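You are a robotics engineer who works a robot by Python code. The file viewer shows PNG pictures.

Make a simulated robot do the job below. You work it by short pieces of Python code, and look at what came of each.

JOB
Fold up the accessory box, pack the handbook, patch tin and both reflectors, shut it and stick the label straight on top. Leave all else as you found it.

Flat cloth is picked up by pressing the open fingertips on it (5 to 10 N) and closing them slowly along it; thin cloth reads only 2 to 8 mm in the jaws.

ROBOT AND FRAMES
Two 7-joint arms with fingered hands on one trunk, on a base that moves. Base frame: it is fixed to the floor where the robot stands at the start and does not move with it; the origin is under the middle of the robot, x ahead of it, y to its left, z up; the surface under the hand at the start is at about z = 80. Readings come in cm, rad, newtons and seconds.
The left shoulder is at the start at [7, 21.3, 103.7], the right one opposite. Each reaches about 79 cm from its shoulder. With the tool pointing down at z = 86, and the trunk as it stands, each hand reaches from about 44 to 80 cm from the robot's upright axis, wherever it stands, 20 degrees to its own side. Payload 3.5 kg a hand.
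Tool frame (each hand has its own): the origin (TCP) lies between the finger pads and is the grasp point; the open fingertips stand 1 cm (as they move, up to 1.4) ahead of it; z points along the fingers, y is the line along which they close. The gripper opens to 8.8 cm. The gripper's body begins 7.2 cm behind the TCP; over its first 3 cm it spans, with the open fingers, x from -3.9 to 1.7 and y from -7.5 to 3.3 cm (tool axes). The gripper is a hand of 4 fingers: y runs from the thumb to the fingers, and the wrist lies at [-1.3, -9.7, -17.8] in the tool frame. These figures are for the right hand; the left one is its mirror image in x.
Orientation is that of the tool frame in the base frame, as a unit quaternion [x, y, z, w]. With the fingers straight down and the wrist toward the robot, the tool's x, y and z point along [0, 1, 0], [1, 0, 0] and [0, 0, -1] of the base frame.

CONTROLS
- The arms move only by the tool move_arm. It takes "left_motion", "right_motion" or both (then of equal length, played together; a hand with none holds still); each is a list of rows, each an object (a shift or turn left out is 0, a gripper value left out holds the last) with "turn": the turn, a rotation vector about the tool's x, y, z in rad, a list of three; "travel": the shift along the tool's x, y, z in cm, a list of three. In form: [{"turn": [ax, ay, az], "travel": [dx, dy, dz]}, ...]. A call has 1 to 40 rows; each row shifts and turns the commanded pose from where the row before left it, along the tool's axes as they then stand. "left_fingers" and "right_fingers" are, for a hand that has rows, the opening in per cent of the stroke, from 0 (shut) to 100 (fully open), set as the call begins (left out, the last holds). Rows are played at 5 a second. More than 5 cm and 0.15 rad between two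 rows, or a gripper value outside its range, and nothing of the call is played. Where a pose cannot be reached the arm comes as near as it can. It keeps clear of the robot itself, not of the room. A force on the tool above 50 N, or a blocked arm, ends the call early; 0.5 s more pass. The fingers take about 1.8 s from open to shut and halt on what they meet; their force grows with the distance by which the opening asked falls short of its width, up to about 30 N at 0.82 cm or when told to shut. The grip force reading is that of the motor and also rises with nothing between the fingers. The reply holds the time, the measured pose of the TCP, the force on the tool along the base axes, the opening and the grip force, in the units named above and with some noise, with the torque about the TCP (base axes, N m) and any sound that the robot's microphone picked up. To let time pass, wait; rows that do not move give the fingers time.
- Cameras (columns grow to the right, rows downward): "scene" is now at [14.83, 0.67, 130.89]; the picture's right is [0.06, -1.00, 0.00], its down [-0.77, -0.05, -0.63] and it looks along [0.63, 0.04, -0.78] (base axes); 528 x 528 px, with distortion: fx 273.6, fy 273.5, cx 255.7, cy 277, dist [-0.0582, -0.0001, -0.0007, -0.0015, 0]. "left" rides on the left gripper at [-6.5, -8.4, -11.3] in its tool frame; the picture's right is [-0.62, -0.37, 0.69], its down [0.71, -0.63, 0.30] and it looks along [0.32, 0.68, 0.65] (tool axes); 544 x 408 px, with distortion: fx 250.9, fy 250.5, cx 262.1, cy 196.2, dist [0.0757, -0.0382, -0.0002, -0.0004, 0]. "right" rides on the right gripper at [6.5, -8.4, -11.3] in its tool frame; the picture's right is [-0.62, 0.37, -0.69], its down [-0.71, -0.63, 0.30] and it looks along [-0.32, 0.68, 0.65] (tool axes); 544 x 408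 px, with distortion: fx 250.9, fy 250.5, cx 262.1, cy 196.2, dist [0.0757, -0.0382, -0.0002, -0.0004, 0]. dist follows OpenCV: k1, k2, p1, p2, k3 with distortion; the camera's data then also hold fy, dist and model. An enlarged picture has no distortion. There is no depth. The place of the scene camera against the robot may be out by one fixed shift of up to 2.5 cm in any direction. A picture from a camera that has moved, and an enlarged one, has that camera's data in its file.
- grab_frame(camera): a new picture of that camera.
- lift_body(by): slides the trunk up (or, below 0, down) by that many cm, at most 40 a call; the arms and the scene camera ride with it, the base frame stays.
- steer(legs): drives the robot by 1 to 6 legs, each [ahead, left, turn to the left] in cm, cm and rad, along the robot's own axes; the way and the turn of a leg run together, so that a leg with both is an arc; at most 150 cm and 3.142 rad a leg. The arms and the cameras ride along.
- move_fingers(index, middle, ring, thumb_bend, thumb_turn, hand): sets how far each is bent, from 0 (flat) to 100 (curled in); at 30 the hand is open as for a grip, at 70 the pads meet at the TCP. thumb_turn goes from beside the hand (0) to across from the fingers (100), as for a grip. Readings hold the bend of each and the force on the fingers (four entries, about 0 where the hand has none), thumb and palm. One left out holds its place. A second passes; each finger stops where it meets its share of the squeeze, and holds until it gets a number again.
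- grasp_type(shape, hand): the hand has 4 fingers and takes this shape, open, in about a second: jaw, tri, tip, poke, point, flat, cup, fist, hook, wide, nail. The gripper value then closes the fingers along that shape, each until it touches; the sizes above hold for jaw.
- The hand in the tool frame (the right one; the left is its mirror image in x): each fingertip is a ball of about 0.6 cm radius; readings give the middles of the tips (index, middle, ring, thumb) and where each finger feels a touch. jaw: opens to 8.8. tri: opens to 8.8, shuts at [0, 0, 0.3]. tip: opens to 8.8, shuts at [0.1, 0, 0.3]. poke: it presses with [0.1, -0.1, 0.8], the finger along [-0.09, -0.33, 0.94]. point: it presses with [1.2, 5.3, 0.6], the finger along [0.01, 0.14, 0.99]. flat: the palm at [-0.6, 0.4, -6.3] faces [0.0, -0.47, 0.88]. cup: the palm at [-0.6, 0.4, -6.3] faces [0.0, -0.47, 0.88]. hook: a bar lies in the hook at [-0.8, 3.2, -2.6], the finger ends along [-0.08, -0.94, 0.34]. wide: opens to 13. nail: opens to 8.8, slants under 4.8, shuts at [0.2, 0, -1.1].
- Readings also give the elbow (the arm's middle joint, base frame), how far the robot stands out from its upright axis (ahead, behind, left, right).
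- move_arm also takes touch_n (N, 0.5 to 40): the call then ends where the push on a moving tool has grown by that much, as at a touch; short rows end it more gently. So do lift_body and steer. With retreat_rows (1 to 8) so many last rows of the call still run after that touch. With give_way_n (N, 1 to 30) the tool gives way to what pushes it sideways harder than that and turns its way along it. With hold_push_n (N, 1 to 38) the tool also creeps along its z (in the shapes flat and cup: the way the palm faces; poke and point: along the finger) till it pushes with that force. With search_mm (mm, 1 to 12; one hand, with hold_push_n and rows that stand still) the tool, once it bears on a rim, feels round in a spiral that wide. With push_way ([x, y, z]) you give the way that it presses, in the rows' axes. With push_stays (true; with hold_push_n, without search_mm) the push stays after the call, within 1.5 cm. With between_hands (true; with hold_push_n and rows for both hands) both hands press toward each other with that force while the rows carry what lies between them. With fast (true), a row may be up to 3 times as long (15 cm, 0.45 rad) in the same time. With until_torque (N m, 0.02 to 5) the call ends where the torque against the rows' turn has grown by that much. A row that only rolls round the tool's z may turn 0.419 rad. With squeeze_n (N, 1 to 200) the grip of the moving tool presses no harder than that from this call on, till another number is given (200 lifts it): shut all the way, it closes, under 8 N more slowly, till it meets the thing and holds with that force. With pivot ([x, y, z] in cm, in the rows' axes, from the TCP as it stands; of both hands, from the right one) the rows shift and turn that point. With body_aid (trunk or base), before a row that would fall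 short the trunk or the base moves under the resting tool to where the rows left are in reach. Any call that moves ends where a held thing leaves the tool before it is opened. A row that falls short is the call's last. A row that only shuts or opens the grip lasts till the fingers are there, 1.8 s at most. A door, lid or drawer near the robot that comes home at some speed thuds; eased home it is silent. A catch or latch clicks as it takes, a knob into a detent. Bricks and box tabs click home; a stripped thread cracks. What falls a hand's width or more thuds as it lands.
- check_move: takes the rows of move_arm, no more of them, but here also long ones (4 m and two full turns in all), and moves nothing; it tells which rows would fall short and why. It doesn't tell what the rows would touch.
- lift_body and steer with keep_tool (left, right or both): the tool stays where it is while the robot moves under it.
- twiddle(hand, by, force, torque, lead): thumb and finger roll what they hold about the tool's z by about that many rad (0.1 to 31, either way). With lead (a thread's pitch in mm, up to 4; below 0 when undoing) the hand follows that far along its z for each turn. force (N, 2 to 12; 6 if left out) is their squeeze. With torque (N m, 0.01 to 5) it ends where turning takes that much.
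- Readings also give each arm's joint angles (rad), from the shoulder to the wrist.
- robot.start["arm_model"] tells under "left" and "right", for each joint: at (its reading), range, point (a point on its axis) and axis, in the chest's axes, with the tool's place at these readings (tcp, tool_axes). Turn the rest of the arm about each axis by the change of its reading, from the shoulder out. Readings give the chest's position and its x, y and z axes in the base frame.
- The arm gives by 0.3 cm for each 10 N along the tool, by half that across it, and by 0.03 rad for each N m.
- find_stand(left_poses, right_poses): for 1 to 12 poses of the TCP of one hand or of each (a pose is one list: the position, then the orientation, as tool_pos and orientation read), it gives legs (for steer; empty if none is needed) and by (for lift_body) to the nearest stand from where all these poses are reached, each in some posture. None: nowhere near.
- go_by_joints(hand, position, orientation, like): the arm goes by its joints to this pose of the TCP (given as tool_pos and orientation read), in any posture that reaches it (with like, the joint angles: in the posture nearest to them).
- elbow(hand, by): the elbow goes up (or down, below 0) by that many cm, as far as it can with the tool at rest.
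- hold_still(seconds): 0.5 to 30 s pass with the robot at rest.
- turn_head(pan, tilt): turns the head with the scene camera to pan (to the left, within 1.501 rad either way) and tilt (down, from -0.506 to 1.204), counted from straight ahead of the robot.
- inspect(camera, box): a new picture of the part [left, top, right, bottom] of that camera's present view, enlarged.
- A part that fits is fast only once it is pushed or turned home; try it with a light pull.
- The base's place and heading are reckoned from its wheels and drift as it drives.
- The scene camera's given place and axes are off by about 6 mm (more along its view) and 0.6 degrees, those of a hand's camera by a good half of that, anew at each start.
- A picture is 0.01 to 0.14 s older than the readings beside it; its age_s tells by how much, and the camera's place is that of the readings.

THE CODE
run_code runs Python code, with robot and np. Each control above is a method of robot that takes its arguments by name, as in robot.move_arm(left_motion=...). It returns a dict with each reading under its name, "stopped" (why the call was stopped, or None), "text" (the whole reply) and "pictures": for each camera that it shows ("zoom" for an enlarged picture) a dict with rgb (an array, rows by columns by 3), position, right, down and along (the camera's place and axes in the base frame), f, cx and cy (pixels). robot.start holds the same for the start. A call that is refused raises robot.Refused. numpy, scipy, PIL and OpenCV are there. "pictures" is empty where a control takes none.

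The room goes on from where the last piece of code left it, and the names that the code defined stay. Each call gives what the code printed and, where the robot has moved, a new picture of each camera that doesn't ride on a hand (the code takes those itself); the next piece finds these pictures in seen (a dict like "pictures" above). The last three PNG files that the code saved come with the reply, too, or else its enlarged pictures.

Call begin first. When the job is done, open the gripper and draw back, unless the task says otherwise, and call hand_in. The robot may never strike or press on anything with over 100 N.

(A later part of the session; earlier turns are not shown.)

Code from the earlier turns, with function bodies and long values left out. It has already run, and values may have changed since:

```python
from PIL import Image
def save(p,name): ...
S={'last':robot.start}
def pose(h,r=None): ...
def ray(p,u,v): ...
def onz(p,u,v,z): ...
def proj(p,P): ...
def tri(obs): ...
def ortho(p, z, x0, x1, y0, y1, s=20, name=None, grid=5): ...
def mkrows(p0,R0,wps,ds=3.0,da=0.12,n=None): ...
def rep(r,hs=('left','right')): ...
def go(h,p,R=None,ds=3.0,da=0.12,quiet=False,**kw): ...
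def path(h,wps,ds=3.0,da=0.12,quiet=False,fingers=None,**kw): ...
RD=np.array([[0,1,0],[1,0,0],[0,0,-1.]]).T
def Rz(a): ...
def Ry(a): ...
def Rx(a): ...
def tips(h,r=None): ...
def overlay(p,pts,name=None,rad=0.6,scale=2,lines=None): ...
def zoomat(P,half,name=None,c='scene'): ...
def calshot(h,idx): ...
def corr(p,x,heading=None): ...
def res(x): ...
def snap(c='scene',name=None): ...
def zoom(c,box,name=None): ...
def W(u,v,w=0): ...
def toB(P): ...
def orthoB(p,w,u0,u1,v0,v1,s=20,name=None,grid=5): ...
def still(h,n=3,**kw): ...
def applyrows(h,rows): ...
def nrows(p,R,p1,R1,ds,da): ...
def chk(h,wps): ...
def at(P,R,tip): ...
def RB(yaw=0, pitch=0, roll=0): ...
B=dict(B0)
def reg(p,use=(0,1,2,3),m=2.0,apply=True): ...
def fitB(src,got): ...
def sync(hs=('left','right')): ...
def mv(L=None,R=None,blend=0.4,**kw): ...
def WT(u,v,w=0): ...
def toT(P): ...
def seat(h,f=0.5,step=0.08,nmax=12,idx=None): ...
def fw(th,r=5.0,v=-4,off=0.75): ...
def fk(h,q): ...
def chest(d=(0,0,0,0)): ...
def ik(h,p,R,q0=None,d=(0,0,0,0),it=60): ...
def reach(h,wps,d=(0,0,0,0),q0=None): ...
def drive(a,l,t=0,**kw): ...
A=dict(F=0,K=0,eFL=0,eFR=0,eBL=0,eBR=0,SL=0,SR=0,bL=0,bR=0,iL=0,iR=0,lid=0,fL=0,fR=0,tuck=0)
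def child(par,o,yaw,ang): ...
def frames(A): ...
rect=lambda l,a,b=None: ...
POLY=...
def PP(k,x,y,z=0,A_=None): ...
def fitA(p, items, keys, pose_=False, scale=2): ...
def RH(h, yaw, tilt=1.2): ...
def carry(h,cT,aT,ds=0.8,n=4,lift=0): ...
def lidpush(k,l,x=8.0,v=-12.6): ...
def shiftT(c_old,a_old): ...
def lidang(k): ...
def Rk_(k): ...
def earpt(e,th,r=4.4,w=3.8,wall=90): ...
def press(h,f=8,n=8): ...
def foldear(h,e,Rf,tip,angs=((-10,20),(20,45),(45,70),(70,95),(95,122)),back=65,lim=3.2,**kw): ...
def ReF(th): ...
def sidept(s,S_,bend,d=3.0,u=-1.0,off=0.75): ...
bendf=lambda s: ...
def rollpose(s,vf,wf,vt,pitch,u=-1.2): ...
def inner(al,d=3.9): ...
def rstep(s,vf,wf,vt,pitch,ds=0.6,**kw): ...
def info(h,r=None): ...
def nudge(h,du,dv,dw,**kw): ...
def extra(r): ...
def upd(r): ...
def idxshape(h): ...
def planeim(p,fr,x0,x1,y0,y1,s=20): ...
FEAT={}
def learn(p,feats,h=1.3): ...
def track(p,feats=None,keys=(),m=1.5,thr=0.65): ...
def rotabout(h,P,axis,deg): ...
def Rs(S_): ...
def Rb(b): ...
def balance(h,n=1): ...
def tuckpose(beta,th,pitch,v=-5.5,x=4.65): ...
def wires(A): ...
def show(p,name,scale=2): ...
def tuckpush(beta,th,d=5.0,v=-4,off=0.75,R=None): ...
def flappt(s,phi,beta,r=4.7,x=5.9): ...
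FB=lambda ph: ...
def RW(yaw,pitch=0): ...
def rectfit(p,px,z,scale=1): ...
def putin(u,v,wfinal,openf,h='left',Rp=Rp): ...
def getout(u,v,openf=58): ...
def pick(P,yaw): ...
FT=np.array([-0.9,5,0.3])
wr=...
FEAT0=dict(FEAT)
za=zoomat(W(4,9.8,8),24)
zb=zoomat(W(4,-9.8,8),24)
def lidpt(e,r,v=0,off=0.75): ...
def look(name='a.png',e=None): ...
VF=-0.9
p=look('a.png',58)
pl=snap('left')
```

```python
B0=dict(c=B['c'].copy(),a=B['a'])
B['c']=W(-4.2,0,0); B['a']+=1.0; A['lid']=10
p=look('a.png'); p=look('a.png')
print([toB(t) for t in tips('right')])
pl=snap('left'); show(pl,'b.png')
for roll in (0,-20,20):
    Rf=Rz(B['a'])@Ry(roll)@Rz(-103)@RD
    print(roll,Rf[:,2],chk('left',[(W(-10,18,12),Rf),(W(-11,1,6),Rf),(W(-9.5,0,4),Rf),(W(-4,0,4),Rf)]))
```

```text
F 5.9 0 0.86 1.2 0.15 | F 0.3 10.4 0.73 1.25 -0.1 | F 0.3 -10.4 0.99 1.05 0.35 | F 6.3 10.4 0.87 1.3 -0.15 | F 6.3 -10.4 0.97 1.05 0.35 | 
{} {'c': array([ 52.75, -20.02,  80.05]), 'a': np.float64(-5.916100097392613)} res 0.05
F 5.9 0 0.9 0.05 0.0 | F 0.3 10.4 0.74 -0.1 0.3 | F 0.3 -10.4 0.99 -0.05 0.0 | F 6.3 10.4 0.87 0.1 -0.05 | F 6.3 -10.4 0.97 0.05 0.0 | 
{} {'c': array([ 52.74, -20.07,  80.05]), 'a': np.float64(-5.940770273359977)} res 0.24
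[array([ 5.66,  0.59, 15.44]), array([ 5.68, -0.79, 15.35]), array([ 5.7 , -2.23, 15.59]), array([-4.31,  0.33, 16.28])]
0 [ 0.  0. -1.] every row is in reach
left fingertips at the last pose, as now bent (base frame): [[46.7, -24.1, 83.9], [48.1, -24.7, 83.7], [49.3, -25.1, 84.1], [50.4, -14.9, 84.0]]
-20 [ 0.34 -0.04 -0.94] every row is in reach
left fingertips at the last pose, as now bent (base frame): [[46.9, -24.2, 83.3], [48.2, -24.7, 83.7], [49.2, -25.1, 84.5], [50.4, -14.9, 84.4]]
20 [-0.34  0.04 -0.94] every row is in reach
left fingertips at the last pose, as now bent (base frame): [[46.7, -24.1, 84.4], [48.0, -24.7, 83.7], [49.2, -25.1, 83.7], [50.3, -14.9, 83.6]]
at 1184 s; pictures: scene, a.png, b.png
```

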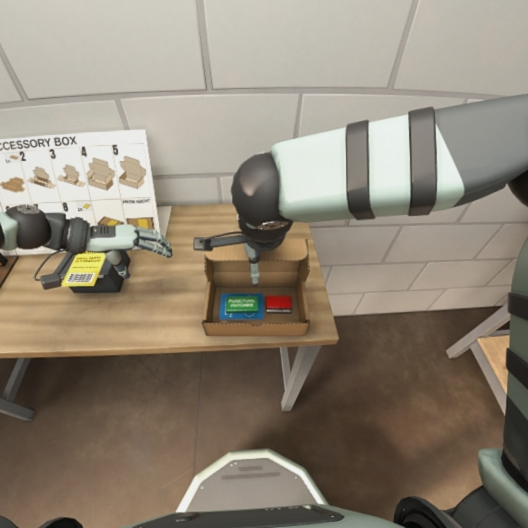

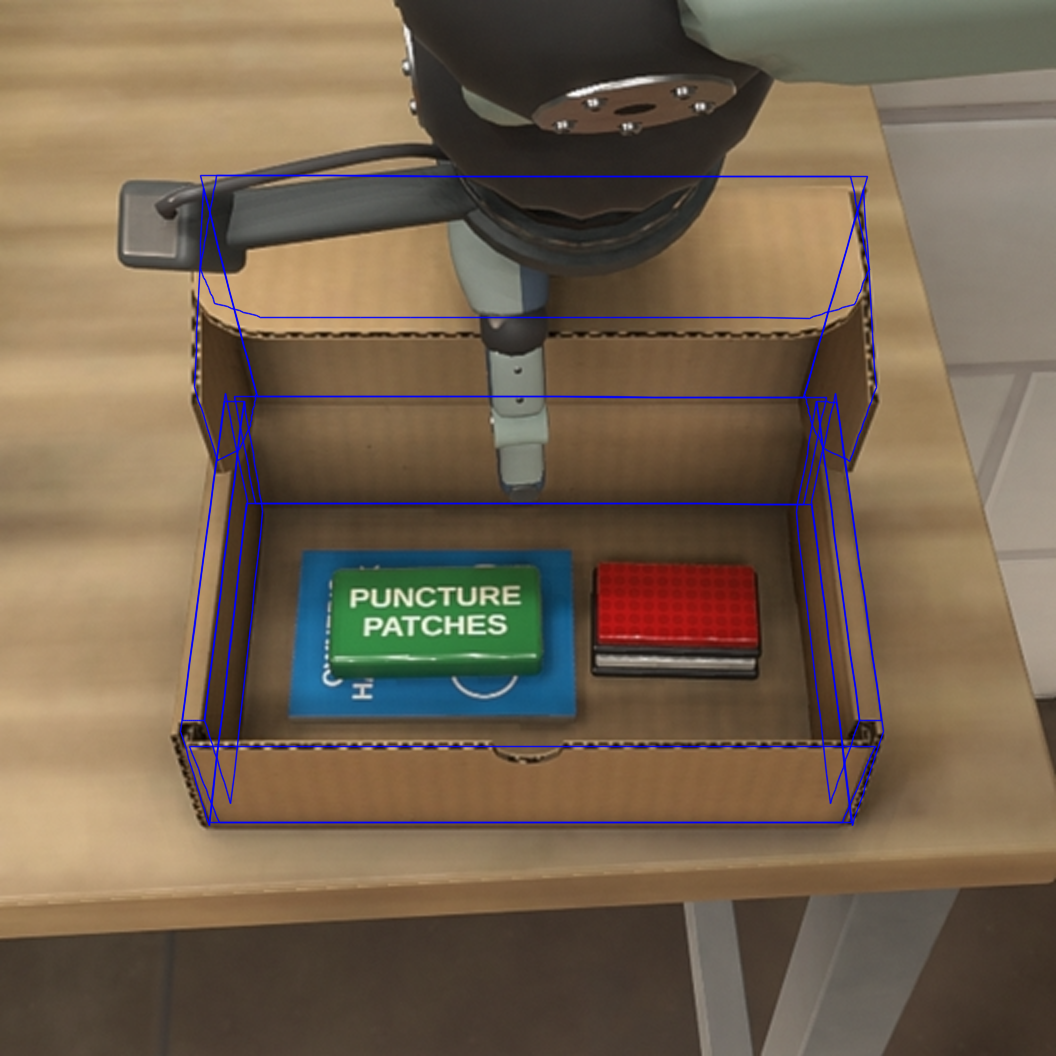

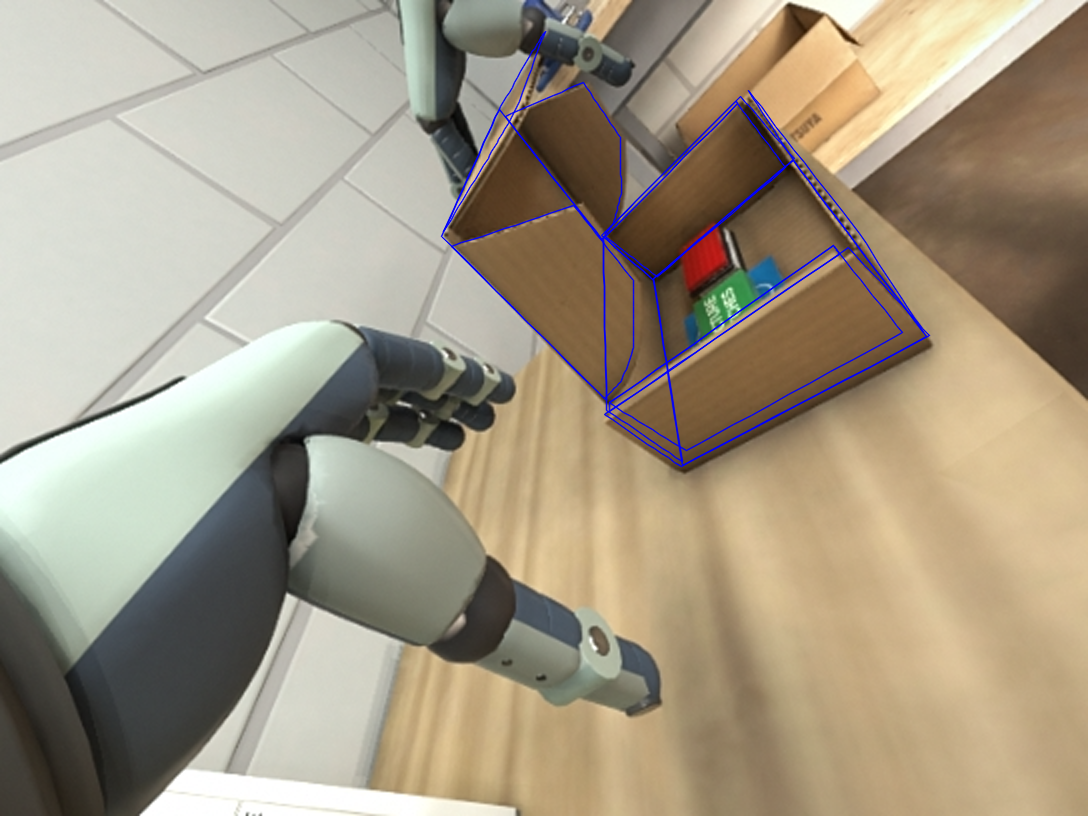

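```python
A['lid']=12
tl=np.array(S['last']['left_fingertips']); print(tl)
RBm=Rz(B['a'])
for yaw in (-100,-103,-106):
    Rf=RBm@Ry(-33)@Rz(yaw)@RD
    print(yaw,(RBm.T@Rf@tl.T).T.round(2).tolist())
Rf=RBm@Ry(-33)@Rz(-103)@RD
wl=[(W(-6,22,13),RB(-80,10)),(W(-12,16,8),Rf),(W(-11,2,4),Rf),(W(-9.6,2,2.6),Rf),(W(-4,2,2.6),Rf)]
t=chk('left',wl); print(t)
if t.startswith('every'):
    r=mv(L=wl[:4],ds=2.5)
    print([toB(t) for t in tips('left')])
    p=look('a.png')
```

```text
[[-0.5   4.91  0.17]
 [ 0.96  5.03  0.31]
 [ 2.34  5.12 -0.02]
 [-0.02 -4.96  0.17]]
-100 [[-1.04, -4.75, -0.88], [0.23, -5.12, -0.22], [1.18, -5.45, 0.79], [0.8, 4.89, 0.32]]
-103 [[-1.24, -4.67, -1.01], [0.0, -5.12, -0.37], [0.94, -5.52, 0.63], [1.01, 4.84, 0.45]]
-106 [[-1.45, -4.58, -1.14], [-0.22, -5.1, -0.51], [0.69, -5.57, 0.47], [1.22, 4.77, 0.59]]
every row is in reach
left fingertips at the last pose, as now bent (base frame): [[47.3, -22.2, 81.6], [48.5, -22.8, 82.3], [49.3, -23.1, 83.3], [50.5, -12.9, 83.2]]
left pos [ 43.37 -17.01  82.71] q [0.946, -0.156, 0.284, -0.018] F [0.1 0.1 0.2] w 8.06 ff [0.1, 0.0, 0.0, 0.0, 0.0, 0.0]
   err left [-0.03  0.08  0.06] B [-9.64  2.08  2.66]
[array([-10.86,  -2.6 ,   1.65]), array([-9.61, -3.04,  2.29]), array([-8.68, -3.44,  3.29]), array([-8.64,  6.92,  3.12])]
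F 5.9 0 0.4 -1.15 -0.05 | F 0.3 10.4 0.78 -1.4 0.25 | F 0.3 -10.4 0.43 -1.5 -1.45 | F 6.3 10.4 0.89 -1.05 0.2 | F 6.3 -10.4 0.44 1.5 0.85 | 
{} {'c': array([ 52.55, -20.25,  80.05]), 'a': np.float64(-7.746481758231768)} res 0.04
at 1190 s; pictures: scene, a.png
```

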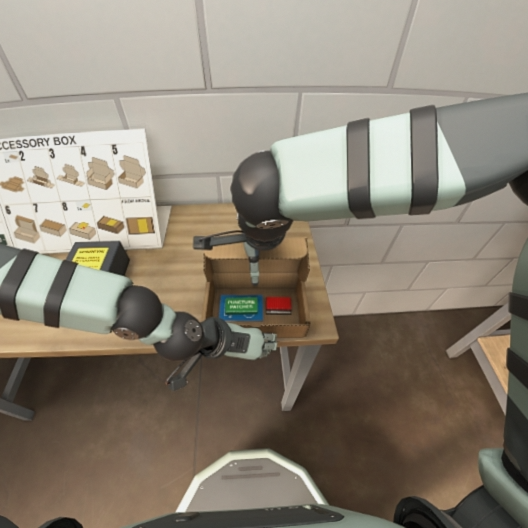

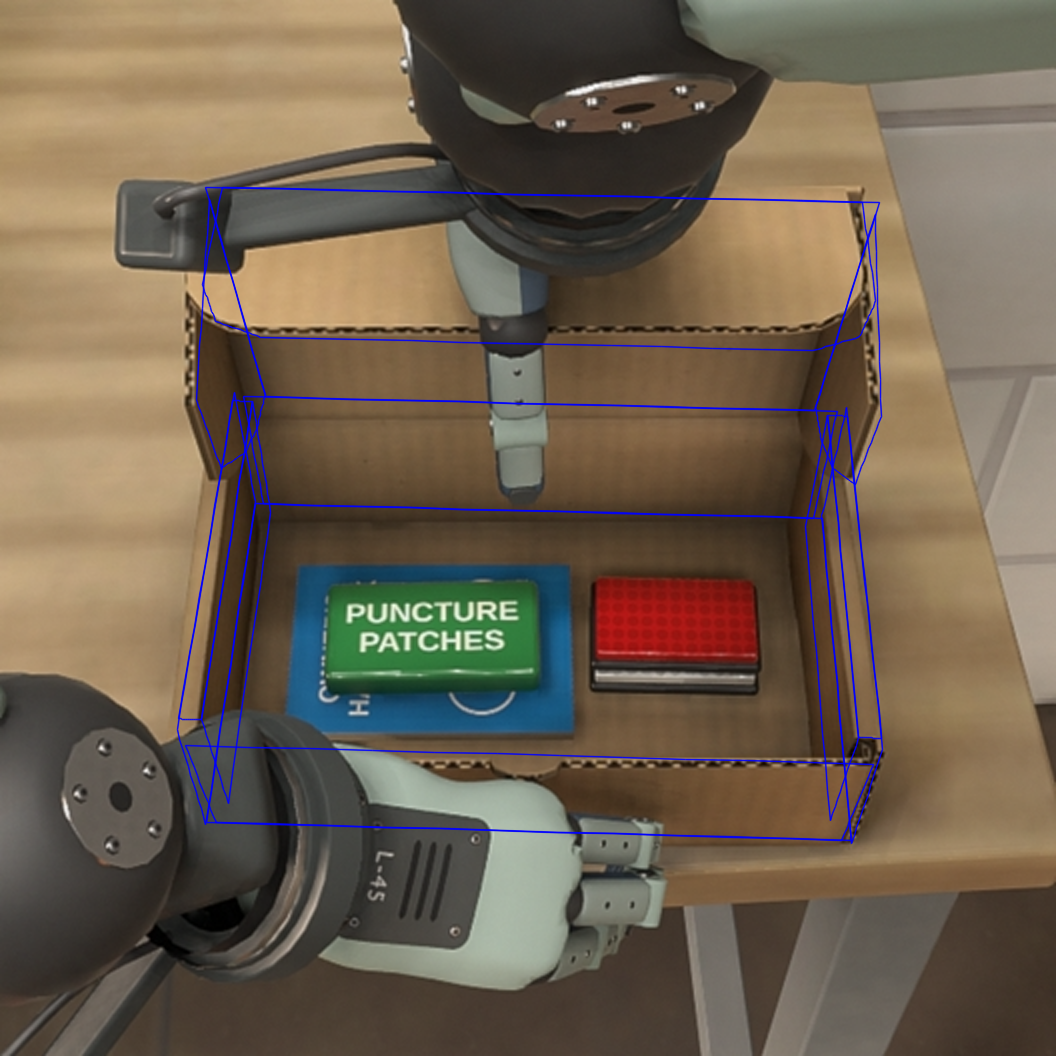

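```python
B['c']=np.array([52.74,-20.07,80.05]); B['a']=-5.94
Bp=dict(c=B['c'].copy(),a=B['a'])
r=mv(L=[(W(-6.2,2,2.6),Rf)],ds=0.4,touch_n=6)
print(r['right_finger forces'],r['right_contact_force'])
B['c']=W(toB(pose('left')[0])[0]+8.72,0,0)
A['lid']=25
p=zoomat(W(0,0,8),80); show(p,'a.png')
za=zoomat(W(4,9.8,7),24); zb=zoomat(W(4,-9.8,7),24)
Image.fromarray(np.hstack([za['rgb'],zb['rgb']]).astype(np.uint8)).save('b.png')
pr=snap('right'); show(pr,'c.png')
```

```text
left pos [ 46.66 -17.38  82.65] q [0.945, -0.16, 0.283, -0.016] F [-4.4  0.5  0.2] w 7.59 ff [0.0, 0.0, 2.0, 0.0, 1.4, 0.0]
   err left [-0.12  0.06  0.  ] B [-6.33  2.05  2.6 ]
[1.5, 0.9, 0.1, 0.0, 0.1, 0.0] [1.4, -1.5, 0.5]
at 1196 s; pictures: scene, a.png, b.png, c.png
```

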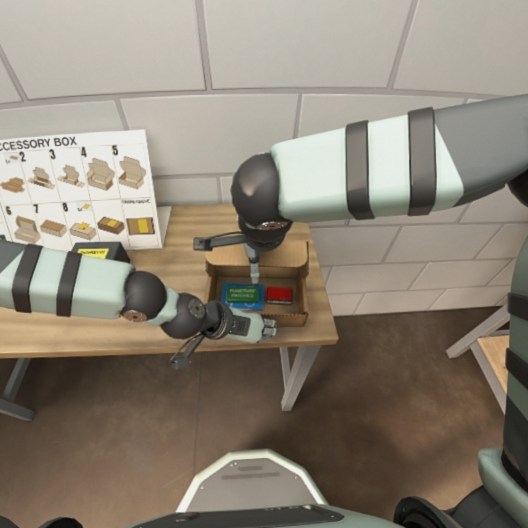

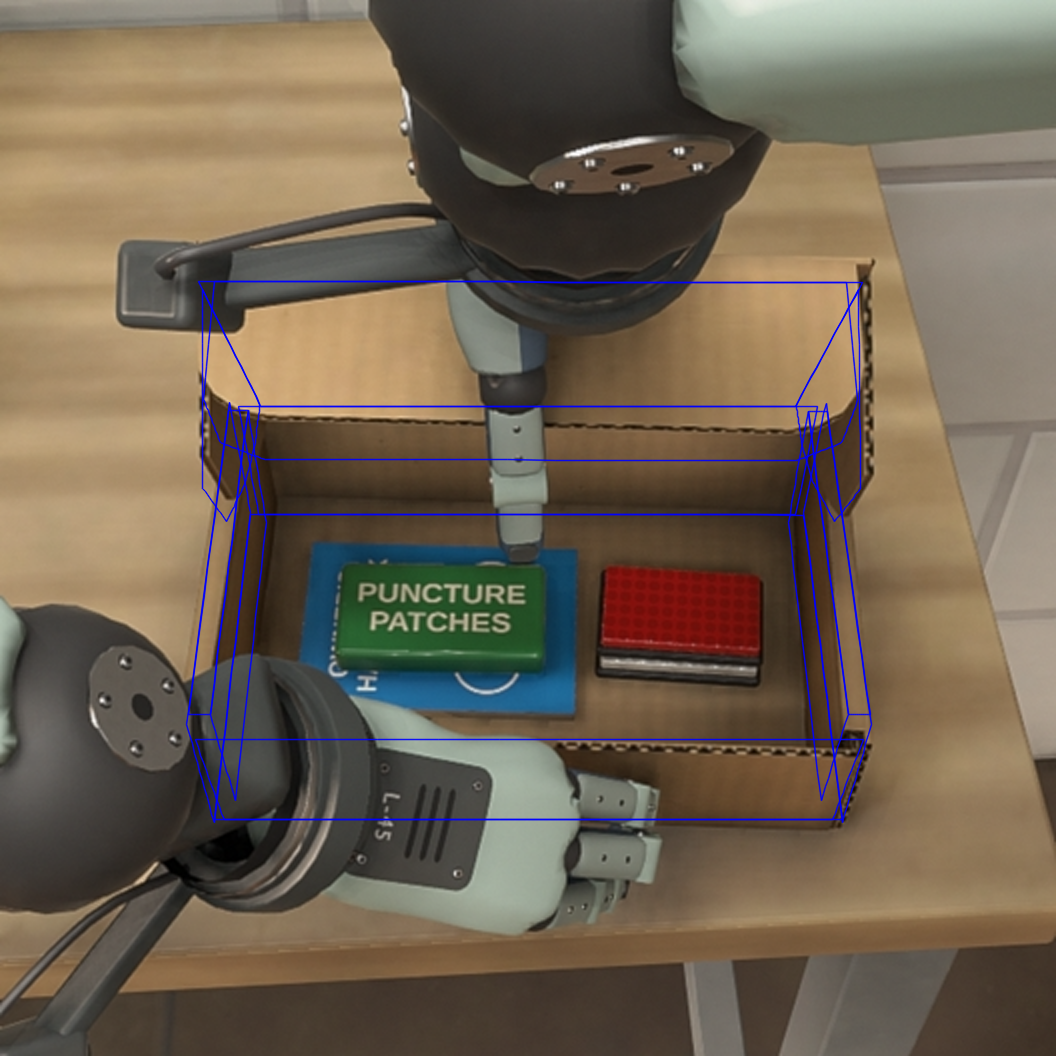

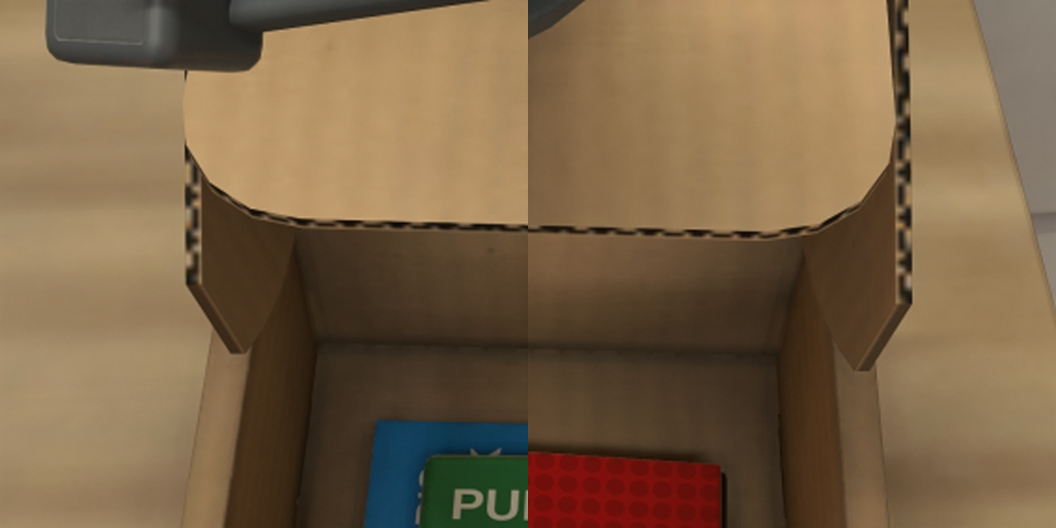

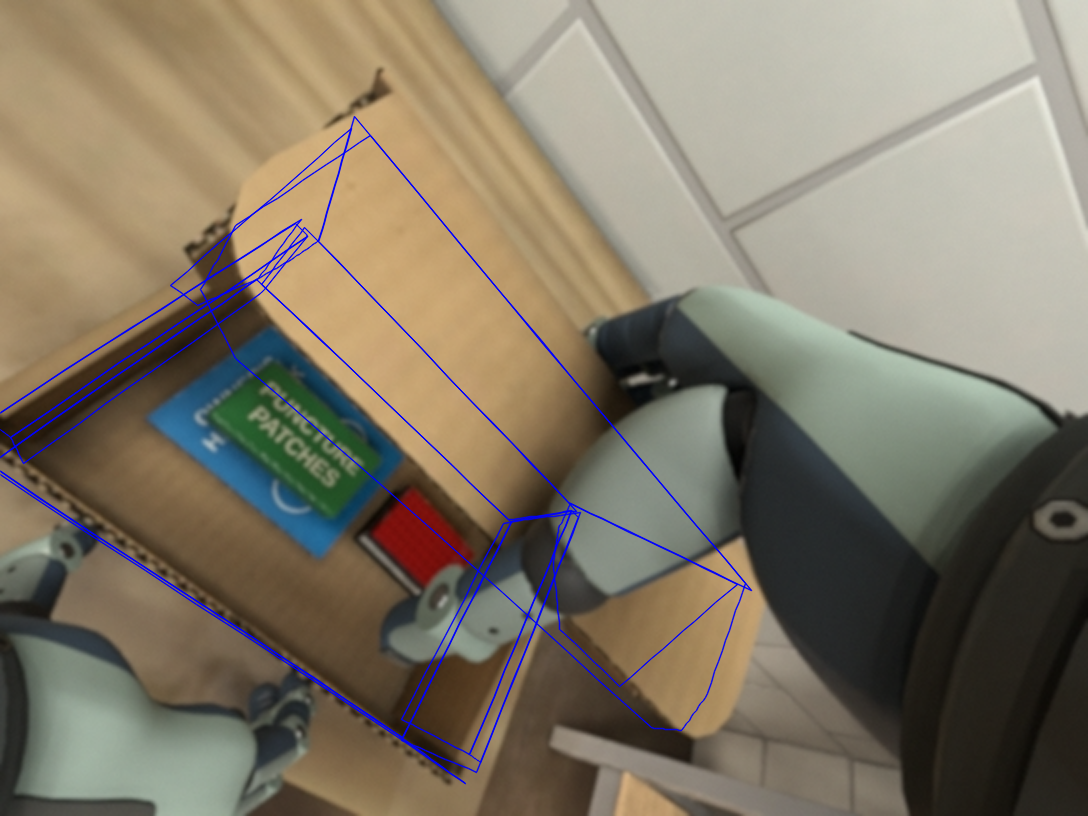

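```python
P1=onz(p,560/2,744/2,86.8); P2=onz(p,835/2,750/2,86.8); d=P1-P2; print(np.degrees(np.arctan2(d[1],d[0]))-90)
P3=onz(p,660/2,822/2,80.05); P4=onz(p,832/2,827/2,80.05); print(toB(P1),toB(P2),toB(P3),toB(P4))
P5=onz(p,335/2,495/2,80.35); P6=onz(p,790/2,507/2,80.35); print(toB(P5),toB(P6))
d=P5-P6; print(np.degrees(np.arctan2(d[1],d[0]))-90)
print([toB(t) for t in tips('right')],[toB(t) for t in tips('left')])
```

```text
-7.382946130582312
[-7.6  -0.99  6.75] [-7.81 -9.62  6.75] [-6.74 -4.6   0.  ] [ -6.94 -10.56   0.  ]
[7.51 7.56 0.3 ] [  6.92 -10.37   0.3 ]
-7.82628991621155
[array([ 3.73,  0.58, 15.66]), array([ 3.54, -0.92, 15.45]), array([ 3.46, -2.29, 15.69]), array([-6.46,  0.25, 16.36])] [array([-9.99, -2.62,  1.6 ]), array([-8.74, -3.07,  2.24]), array([-7.84, -3.52,  3.18]), array([-7.69,  6.5 ,  3.16])]
at 1196 s; pictures: none, as the robot has not moved
```

```python
B['c']=W(0.2,0,0); B['a']=-7.5
r=mv(R=[at(lidpt(e,rr,VF),RB(0,pp),FT) for e,rr,pp in ((60,9.6,-4),(51,9.6,-3))],ds=0.4,touch_n=4)
print(r['left_finger forces'])
A['lid']=39
p=zoomat(W(0,0,8),80); show(p,'a.png')
za=zoomat(W(2,9.8,7),24); zb=zoomat(W(2,-9.8,7),24)
Image.fromarray(np.hstack([za['rgb'],zb['rgb']]).astype(np.uint8)).save('b.png')
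pl=snap('left'); show(pl,'c.png')
```

```text
right pos [ 51.68 -19.84  95.26] q [0.751, 0.659, -0.019, -0.019] F [2.6 0.2 1.4] w 8.04 ff [1.6, 1.4, 0.0, 0.0, 0.0, 0.0]
   err right [0.08 0.01 0.12] B [-3.67  0.02 15.21]
[0.0, 0.0, 2.3, 0.1, 0.3, 0.1]
at 1202 s; pictures: scene, a.png, b.png, c.png
```

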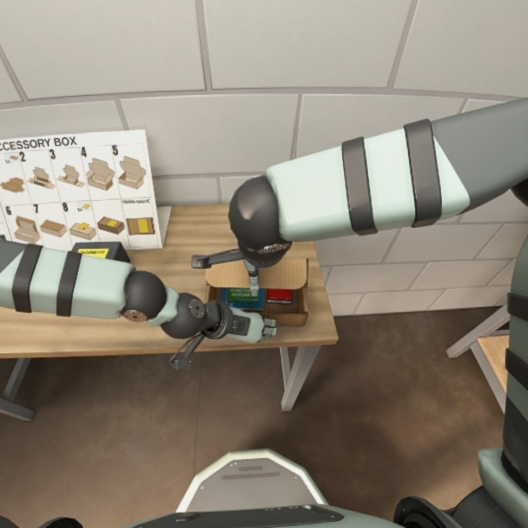

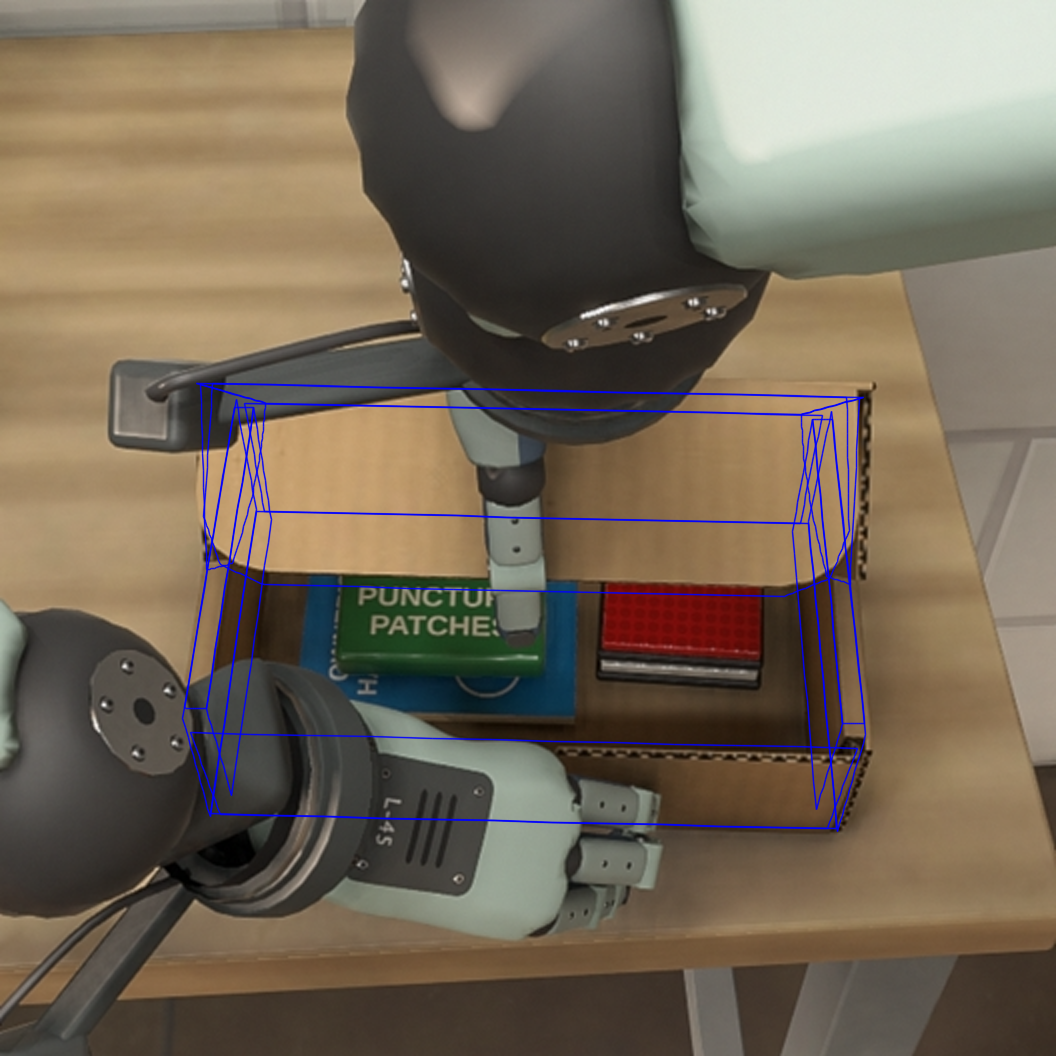

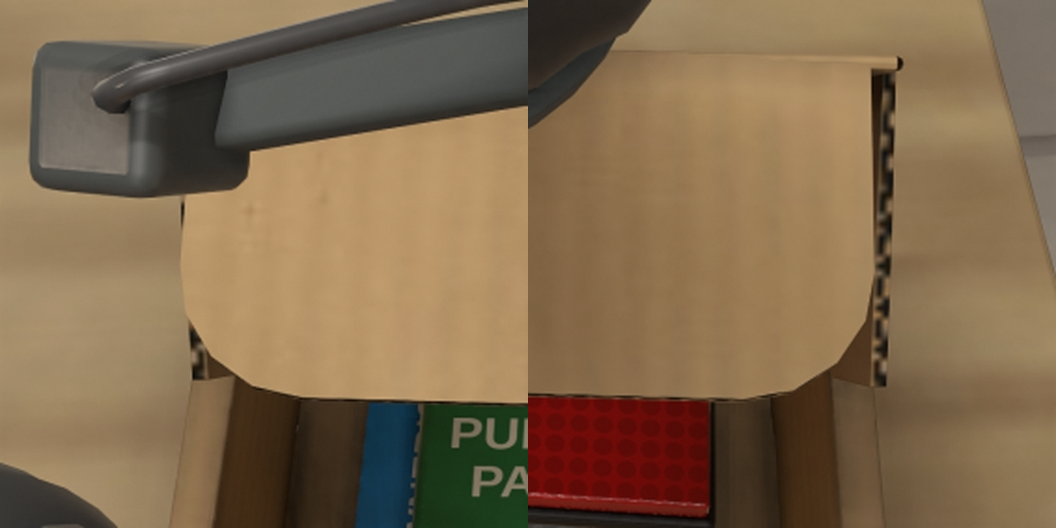

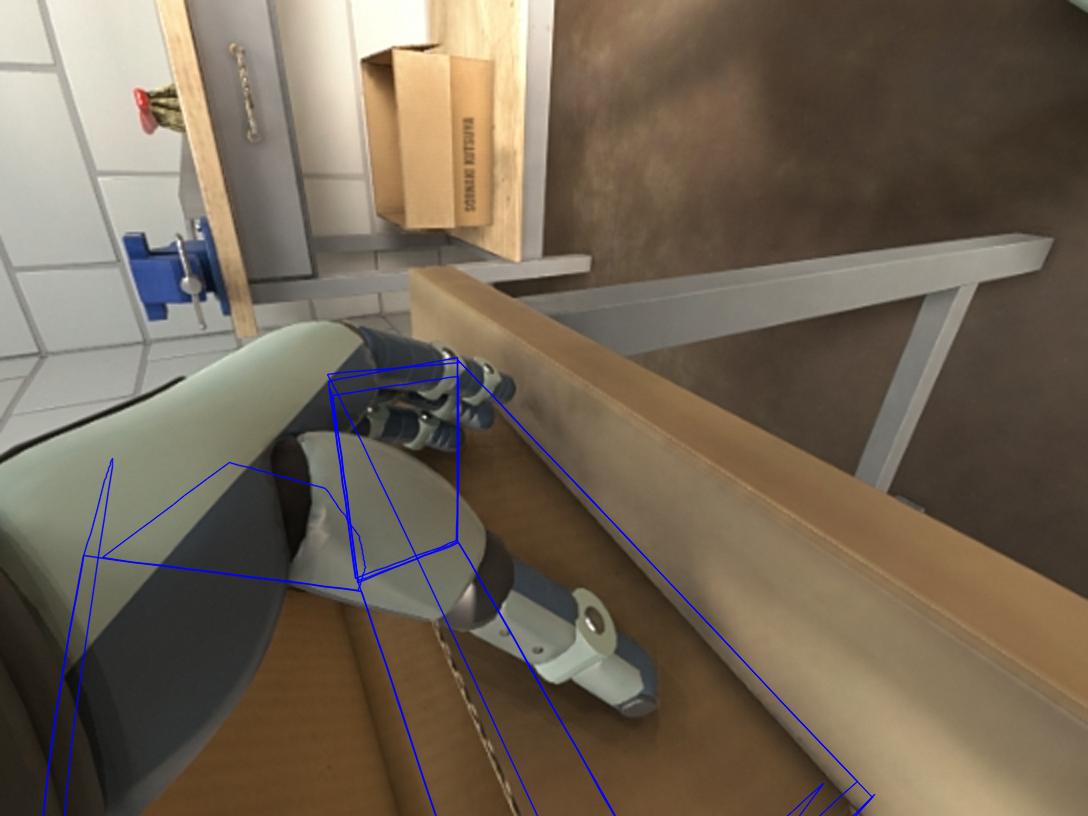

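```python
r=mv(R=[at(lidpt(e,rr,VF),RB(0,pp),np.array([-0.9,4.65,0.35])) for e,rr,pp in ((47,9.4,-5),(42,9.2,-5))],ds=0.4,touch_n=4)
print(r['left_finger forces'],[toB(t) for t in tips('right')])
r=mv(L=[(W(-11,2,2.8),Rf),(W(-12,14,6),Rf),(W(-5,20,10),RB(-75,15))],ds=2.5)
A['lid']=47
p=look('a.png')
print(S['last']['right_finger forces'],[toB(t) for t in tips('right')])
pl=snap('left'); show(pl,'c.png')
```

```text
right pos [ 51.07 -19.72  94.08] q [0.751, 0.659, -0.026, -0.033] F [ 2.3 -1.   1.1] w 7.86 ff [0.4, 2.0, 0.0, 0.0, 0.0, 0.1]
   err right [-0.03  0.06 -0.04] B [-4.29  0.06 14.03]
[0.0, 0.0, 1.0, 0.1, 0.0, 0.0] [array([ 0.66,  0.6 , 13.38]), array([ 0.69, -0.8 , 13.33]), array([ 0.67, -2.26, 13.52]), array([-9.29,  0.06, 14.35])]
left pos [53.02  0.11 90.09] q [0.989, 0.064, 0.007, 0.133] F [ 0.2 -0.4  0.5] w 8.1 ff [0.0, 0.0, 0.0, 0.1, 0.1, 0.0]
   err left [ 0.05 -0.03  0.04] B [-4.95 19.97 10.04]
F 5.9 0 0.3 0.95 -1.3 | F 0.3 10.4 0.36 -1.5 1.5 | F 0.3 -10.4 0.63 -1.05 -0.6 | F 6.3 10.4 0.34 -1.2 -1.5 | F 6.3 -10.4 0.52 1.5 1.2 | 
[0.9, 0.1, 0.0, 0.1, 0.6, 0.0] [array([-0.34,  0.52, 13.3 ]), array([ 0.56, -0.76, 13.21]), array([ 0.62, -2.2 , 13.53]), array([-9.34,  0.09, 14.4 ])]
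at 1209 s; pictures: scene, a.png, c.png
```

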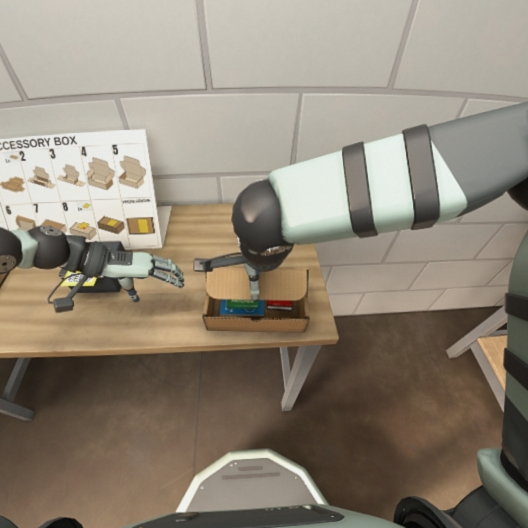

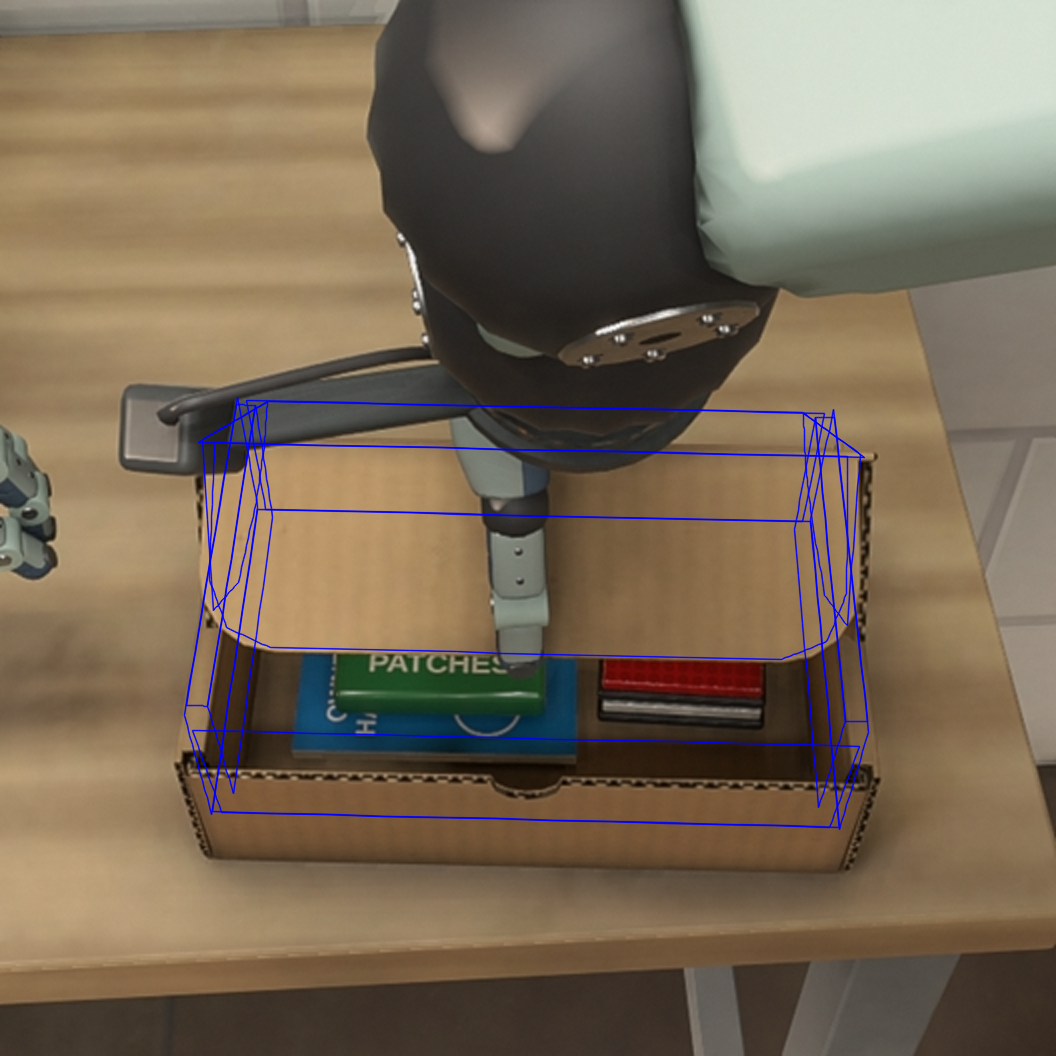

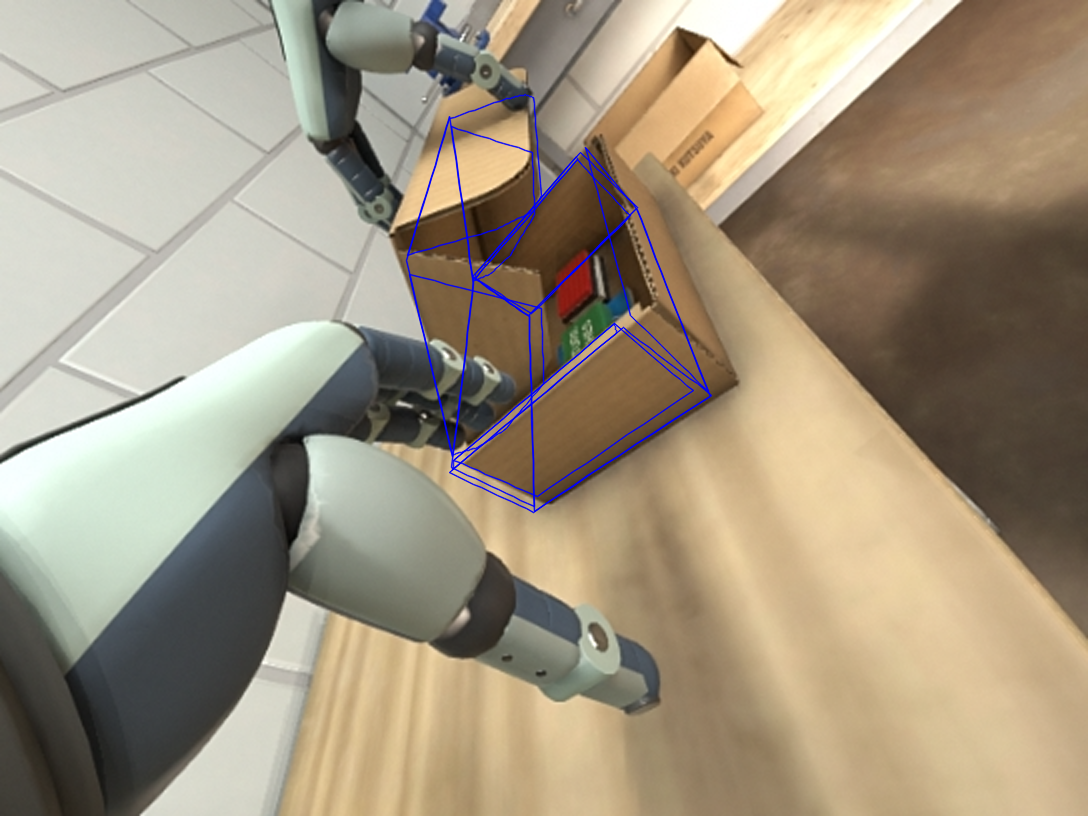

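```python
for i in range(3):
    r=upd(robot.hold_still(seconds=0.5)); print(r['right_fingertips'],r['right_finger forces'],r['right_bend'],r['right_width'],r['right_touch'],r['right_mean force'])
B['c']=W(-1.6,0,0); A['lid']=42
p=look('a.png')
pl=snap('left'); show(pl,'c.png')
print([toB(t) for t in tips('right')])
```

```text
[[0.5, 4.92, 0.27], [-0.88, 4.96, 0.41], [-2.32, 4.99, 0.08], [-0.02, -4.62, 0.13]] [0.0, 0.0, 0.0, 0.0, 0.6, 0.0] [32.0, 30.0, 30.0, 38.0, 97.0] 7.55 [None, None, None, [0.05, -4.27, 0.61]] [-0.09, 0.2, 1.16]
[[0.5, 4.92, 0.27], [-0.88, 4.96, 0.41], [-2.32, 4.99, 0.08], [-0.02, -4.62, 0.13]] [0.0, 0.0, 0.0, 0.0, 0.7, 0.0] [32.0, 30.0, 30.0, 38.0, 97.0] 7.55 [None, None, None, [0.1, -4.27, 0.57]] [-0.25, 0.06, 0.77]
[[0.5, 4.92, 0.27], [-0.88, 4.96, 0.41], [-2.32, 4.99, 0.08], [0.04, -4.64, 0.19]] [0.1, 0.0, 0.1, 0.0, 0.7, 0.0] [32.0, 30.0, 30.0, 38.0, 97.0] 7.55 [None, None, None, [0.06, -4.28, 0.62]] [-0.23, -0.16, 0.92]
F 5.9 0 0.48 0.1 0.15 | F 0.3 10.4 0.84 0.0 0.15 | F 0.3 -10.4 0.98 0.0 0.15 | F 6.3 10.4 0.85 0.15 0.1 | F 6.3 -10.4 0.97 0.1 0.2 | 
{} {'c': array([ 53.74, -20.28,  80.05]), 'a': np.float64(-7.469054168187901)} res 0.03
[array([ 2.15,  0.79, 13.34]), array([ 2.18, -0.59, 13.2 ]), array([ 2.25, -2.03, 13.52]), array([-7.36,  0.31, 14.28])]
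at 1214 s; pictures: scene, a.png, c.png
```

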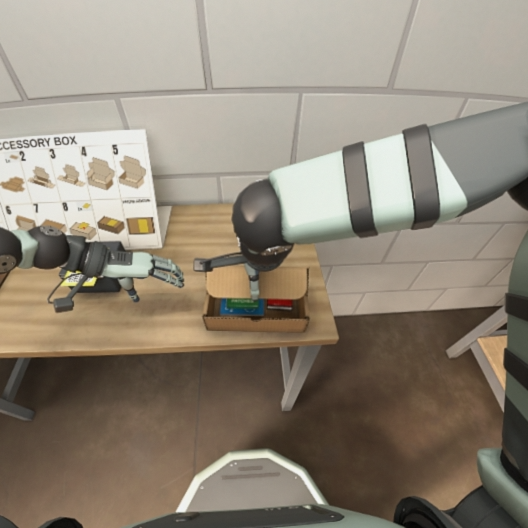

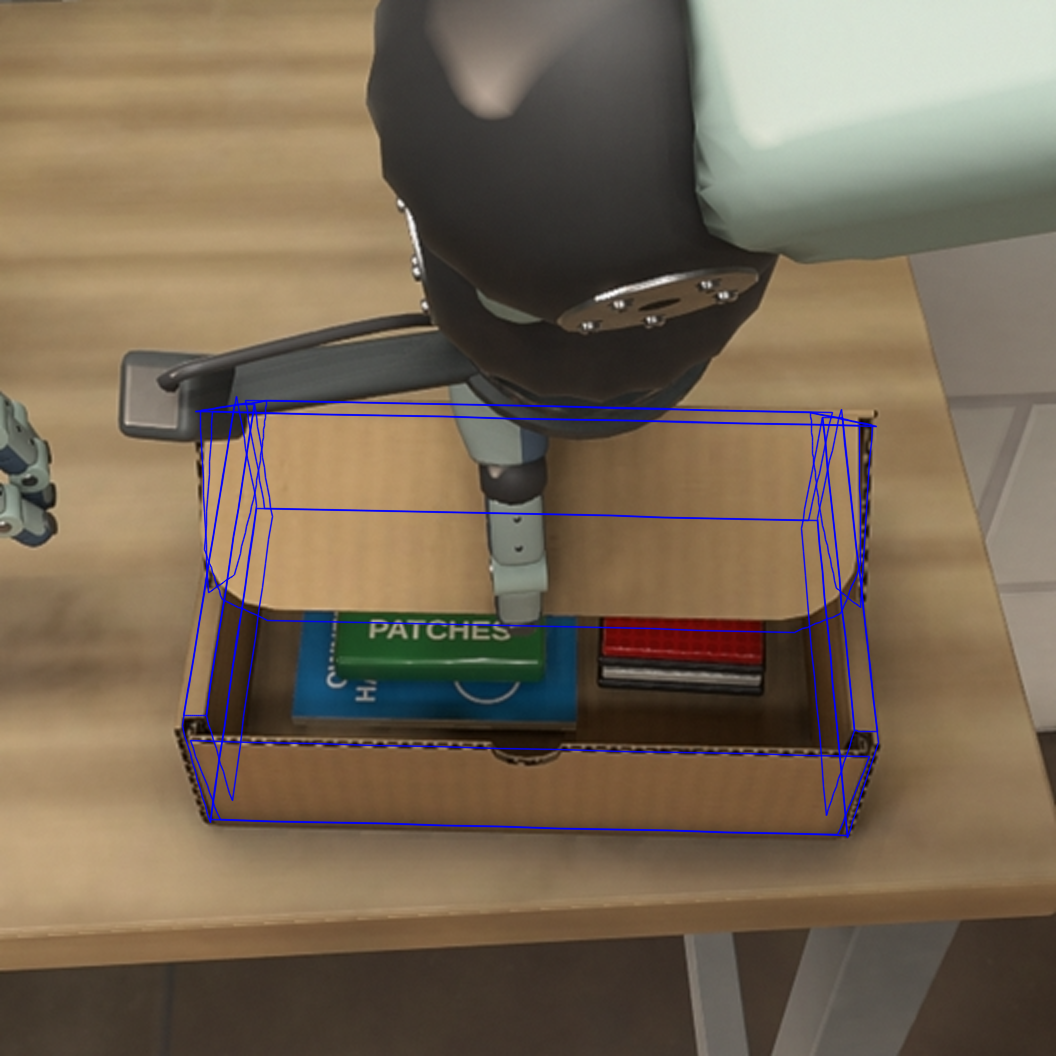

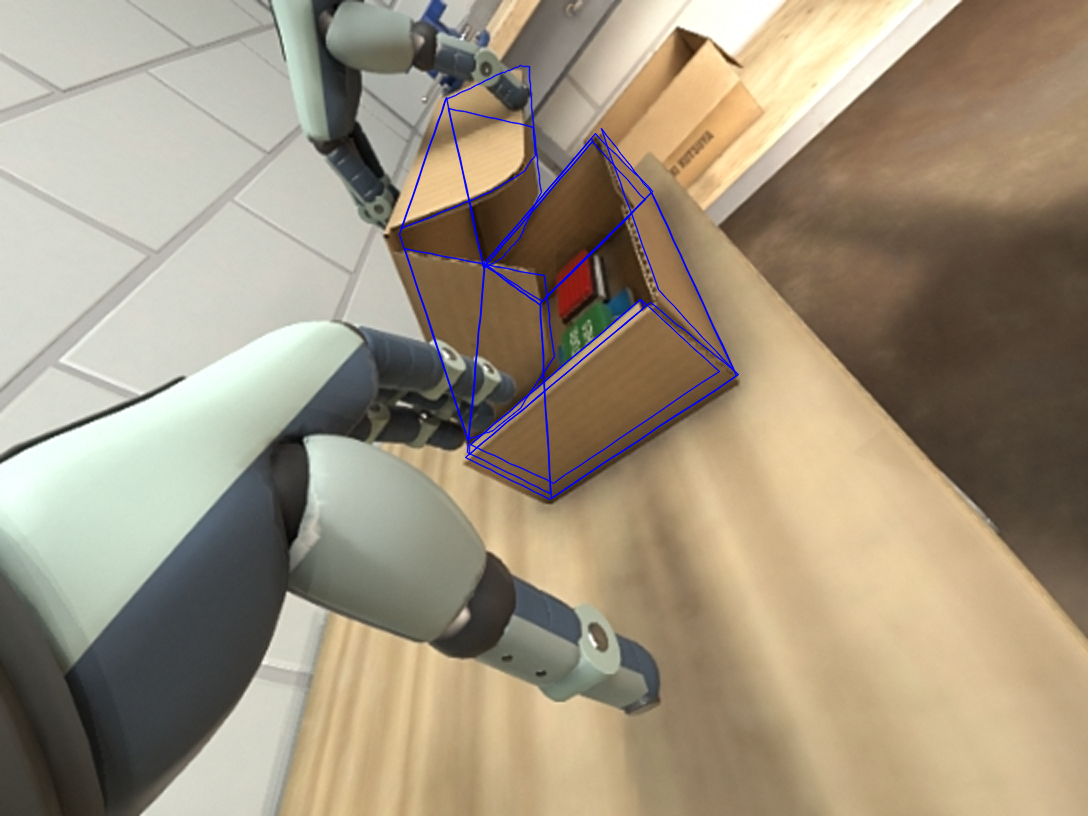

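```python
r=mv(R=[(pose('right')[0]+[0.5,0,4.0],RB(0,-6))],ds=1)
r=still('right',5,fingers=78,squeeze_n=30); r=upd(robot.hold_still(seconds=0.5)); print(r['right_fingertips'],r['right_width'],r['right_finger forces'])
A['lid']=36
p=look('a.png')
pl=snap('left'); show(pl,'c.png')
```

```text
right pos [ 51.54 -19.65  98.06] q [0.75, 0.66, -0.036, -0.04] F [-0.4 -0.5  0.6] w 8.37 ff [0.0, 0.0, 0.1, 0.0, 0.1, 0.1]
   err right [-0.04 -0.   -0.04] B [-2.27  0.34 18.01]
[[0.57, 3.99, 0.33], [-0.84, 3.97, 0.25], [-2.3, 4.07, -0.07], [-0.01, -4.01, 0.24]] 6.76 [0.1, 0.0, 0.0, 0.0, 0.0, 0.0]
F 5.9 0 0.84 0.05 0.0 | F 0.3 10.4 0.84 -0.1 0.05 | F 0.3 -10.4 0.98 -0.1 0.0 | F 6.3 10.4 0.89 0.05 0.0 | F 6.3 -10.4 0.96 0.0 0.0 | 
{} {'c': array([ 53.73, -20.29,  80.05]), 'a': np.float64(-7.442882345079055)} res 0.04
at 1222 s; pictures: scene, a.png, c.png
```

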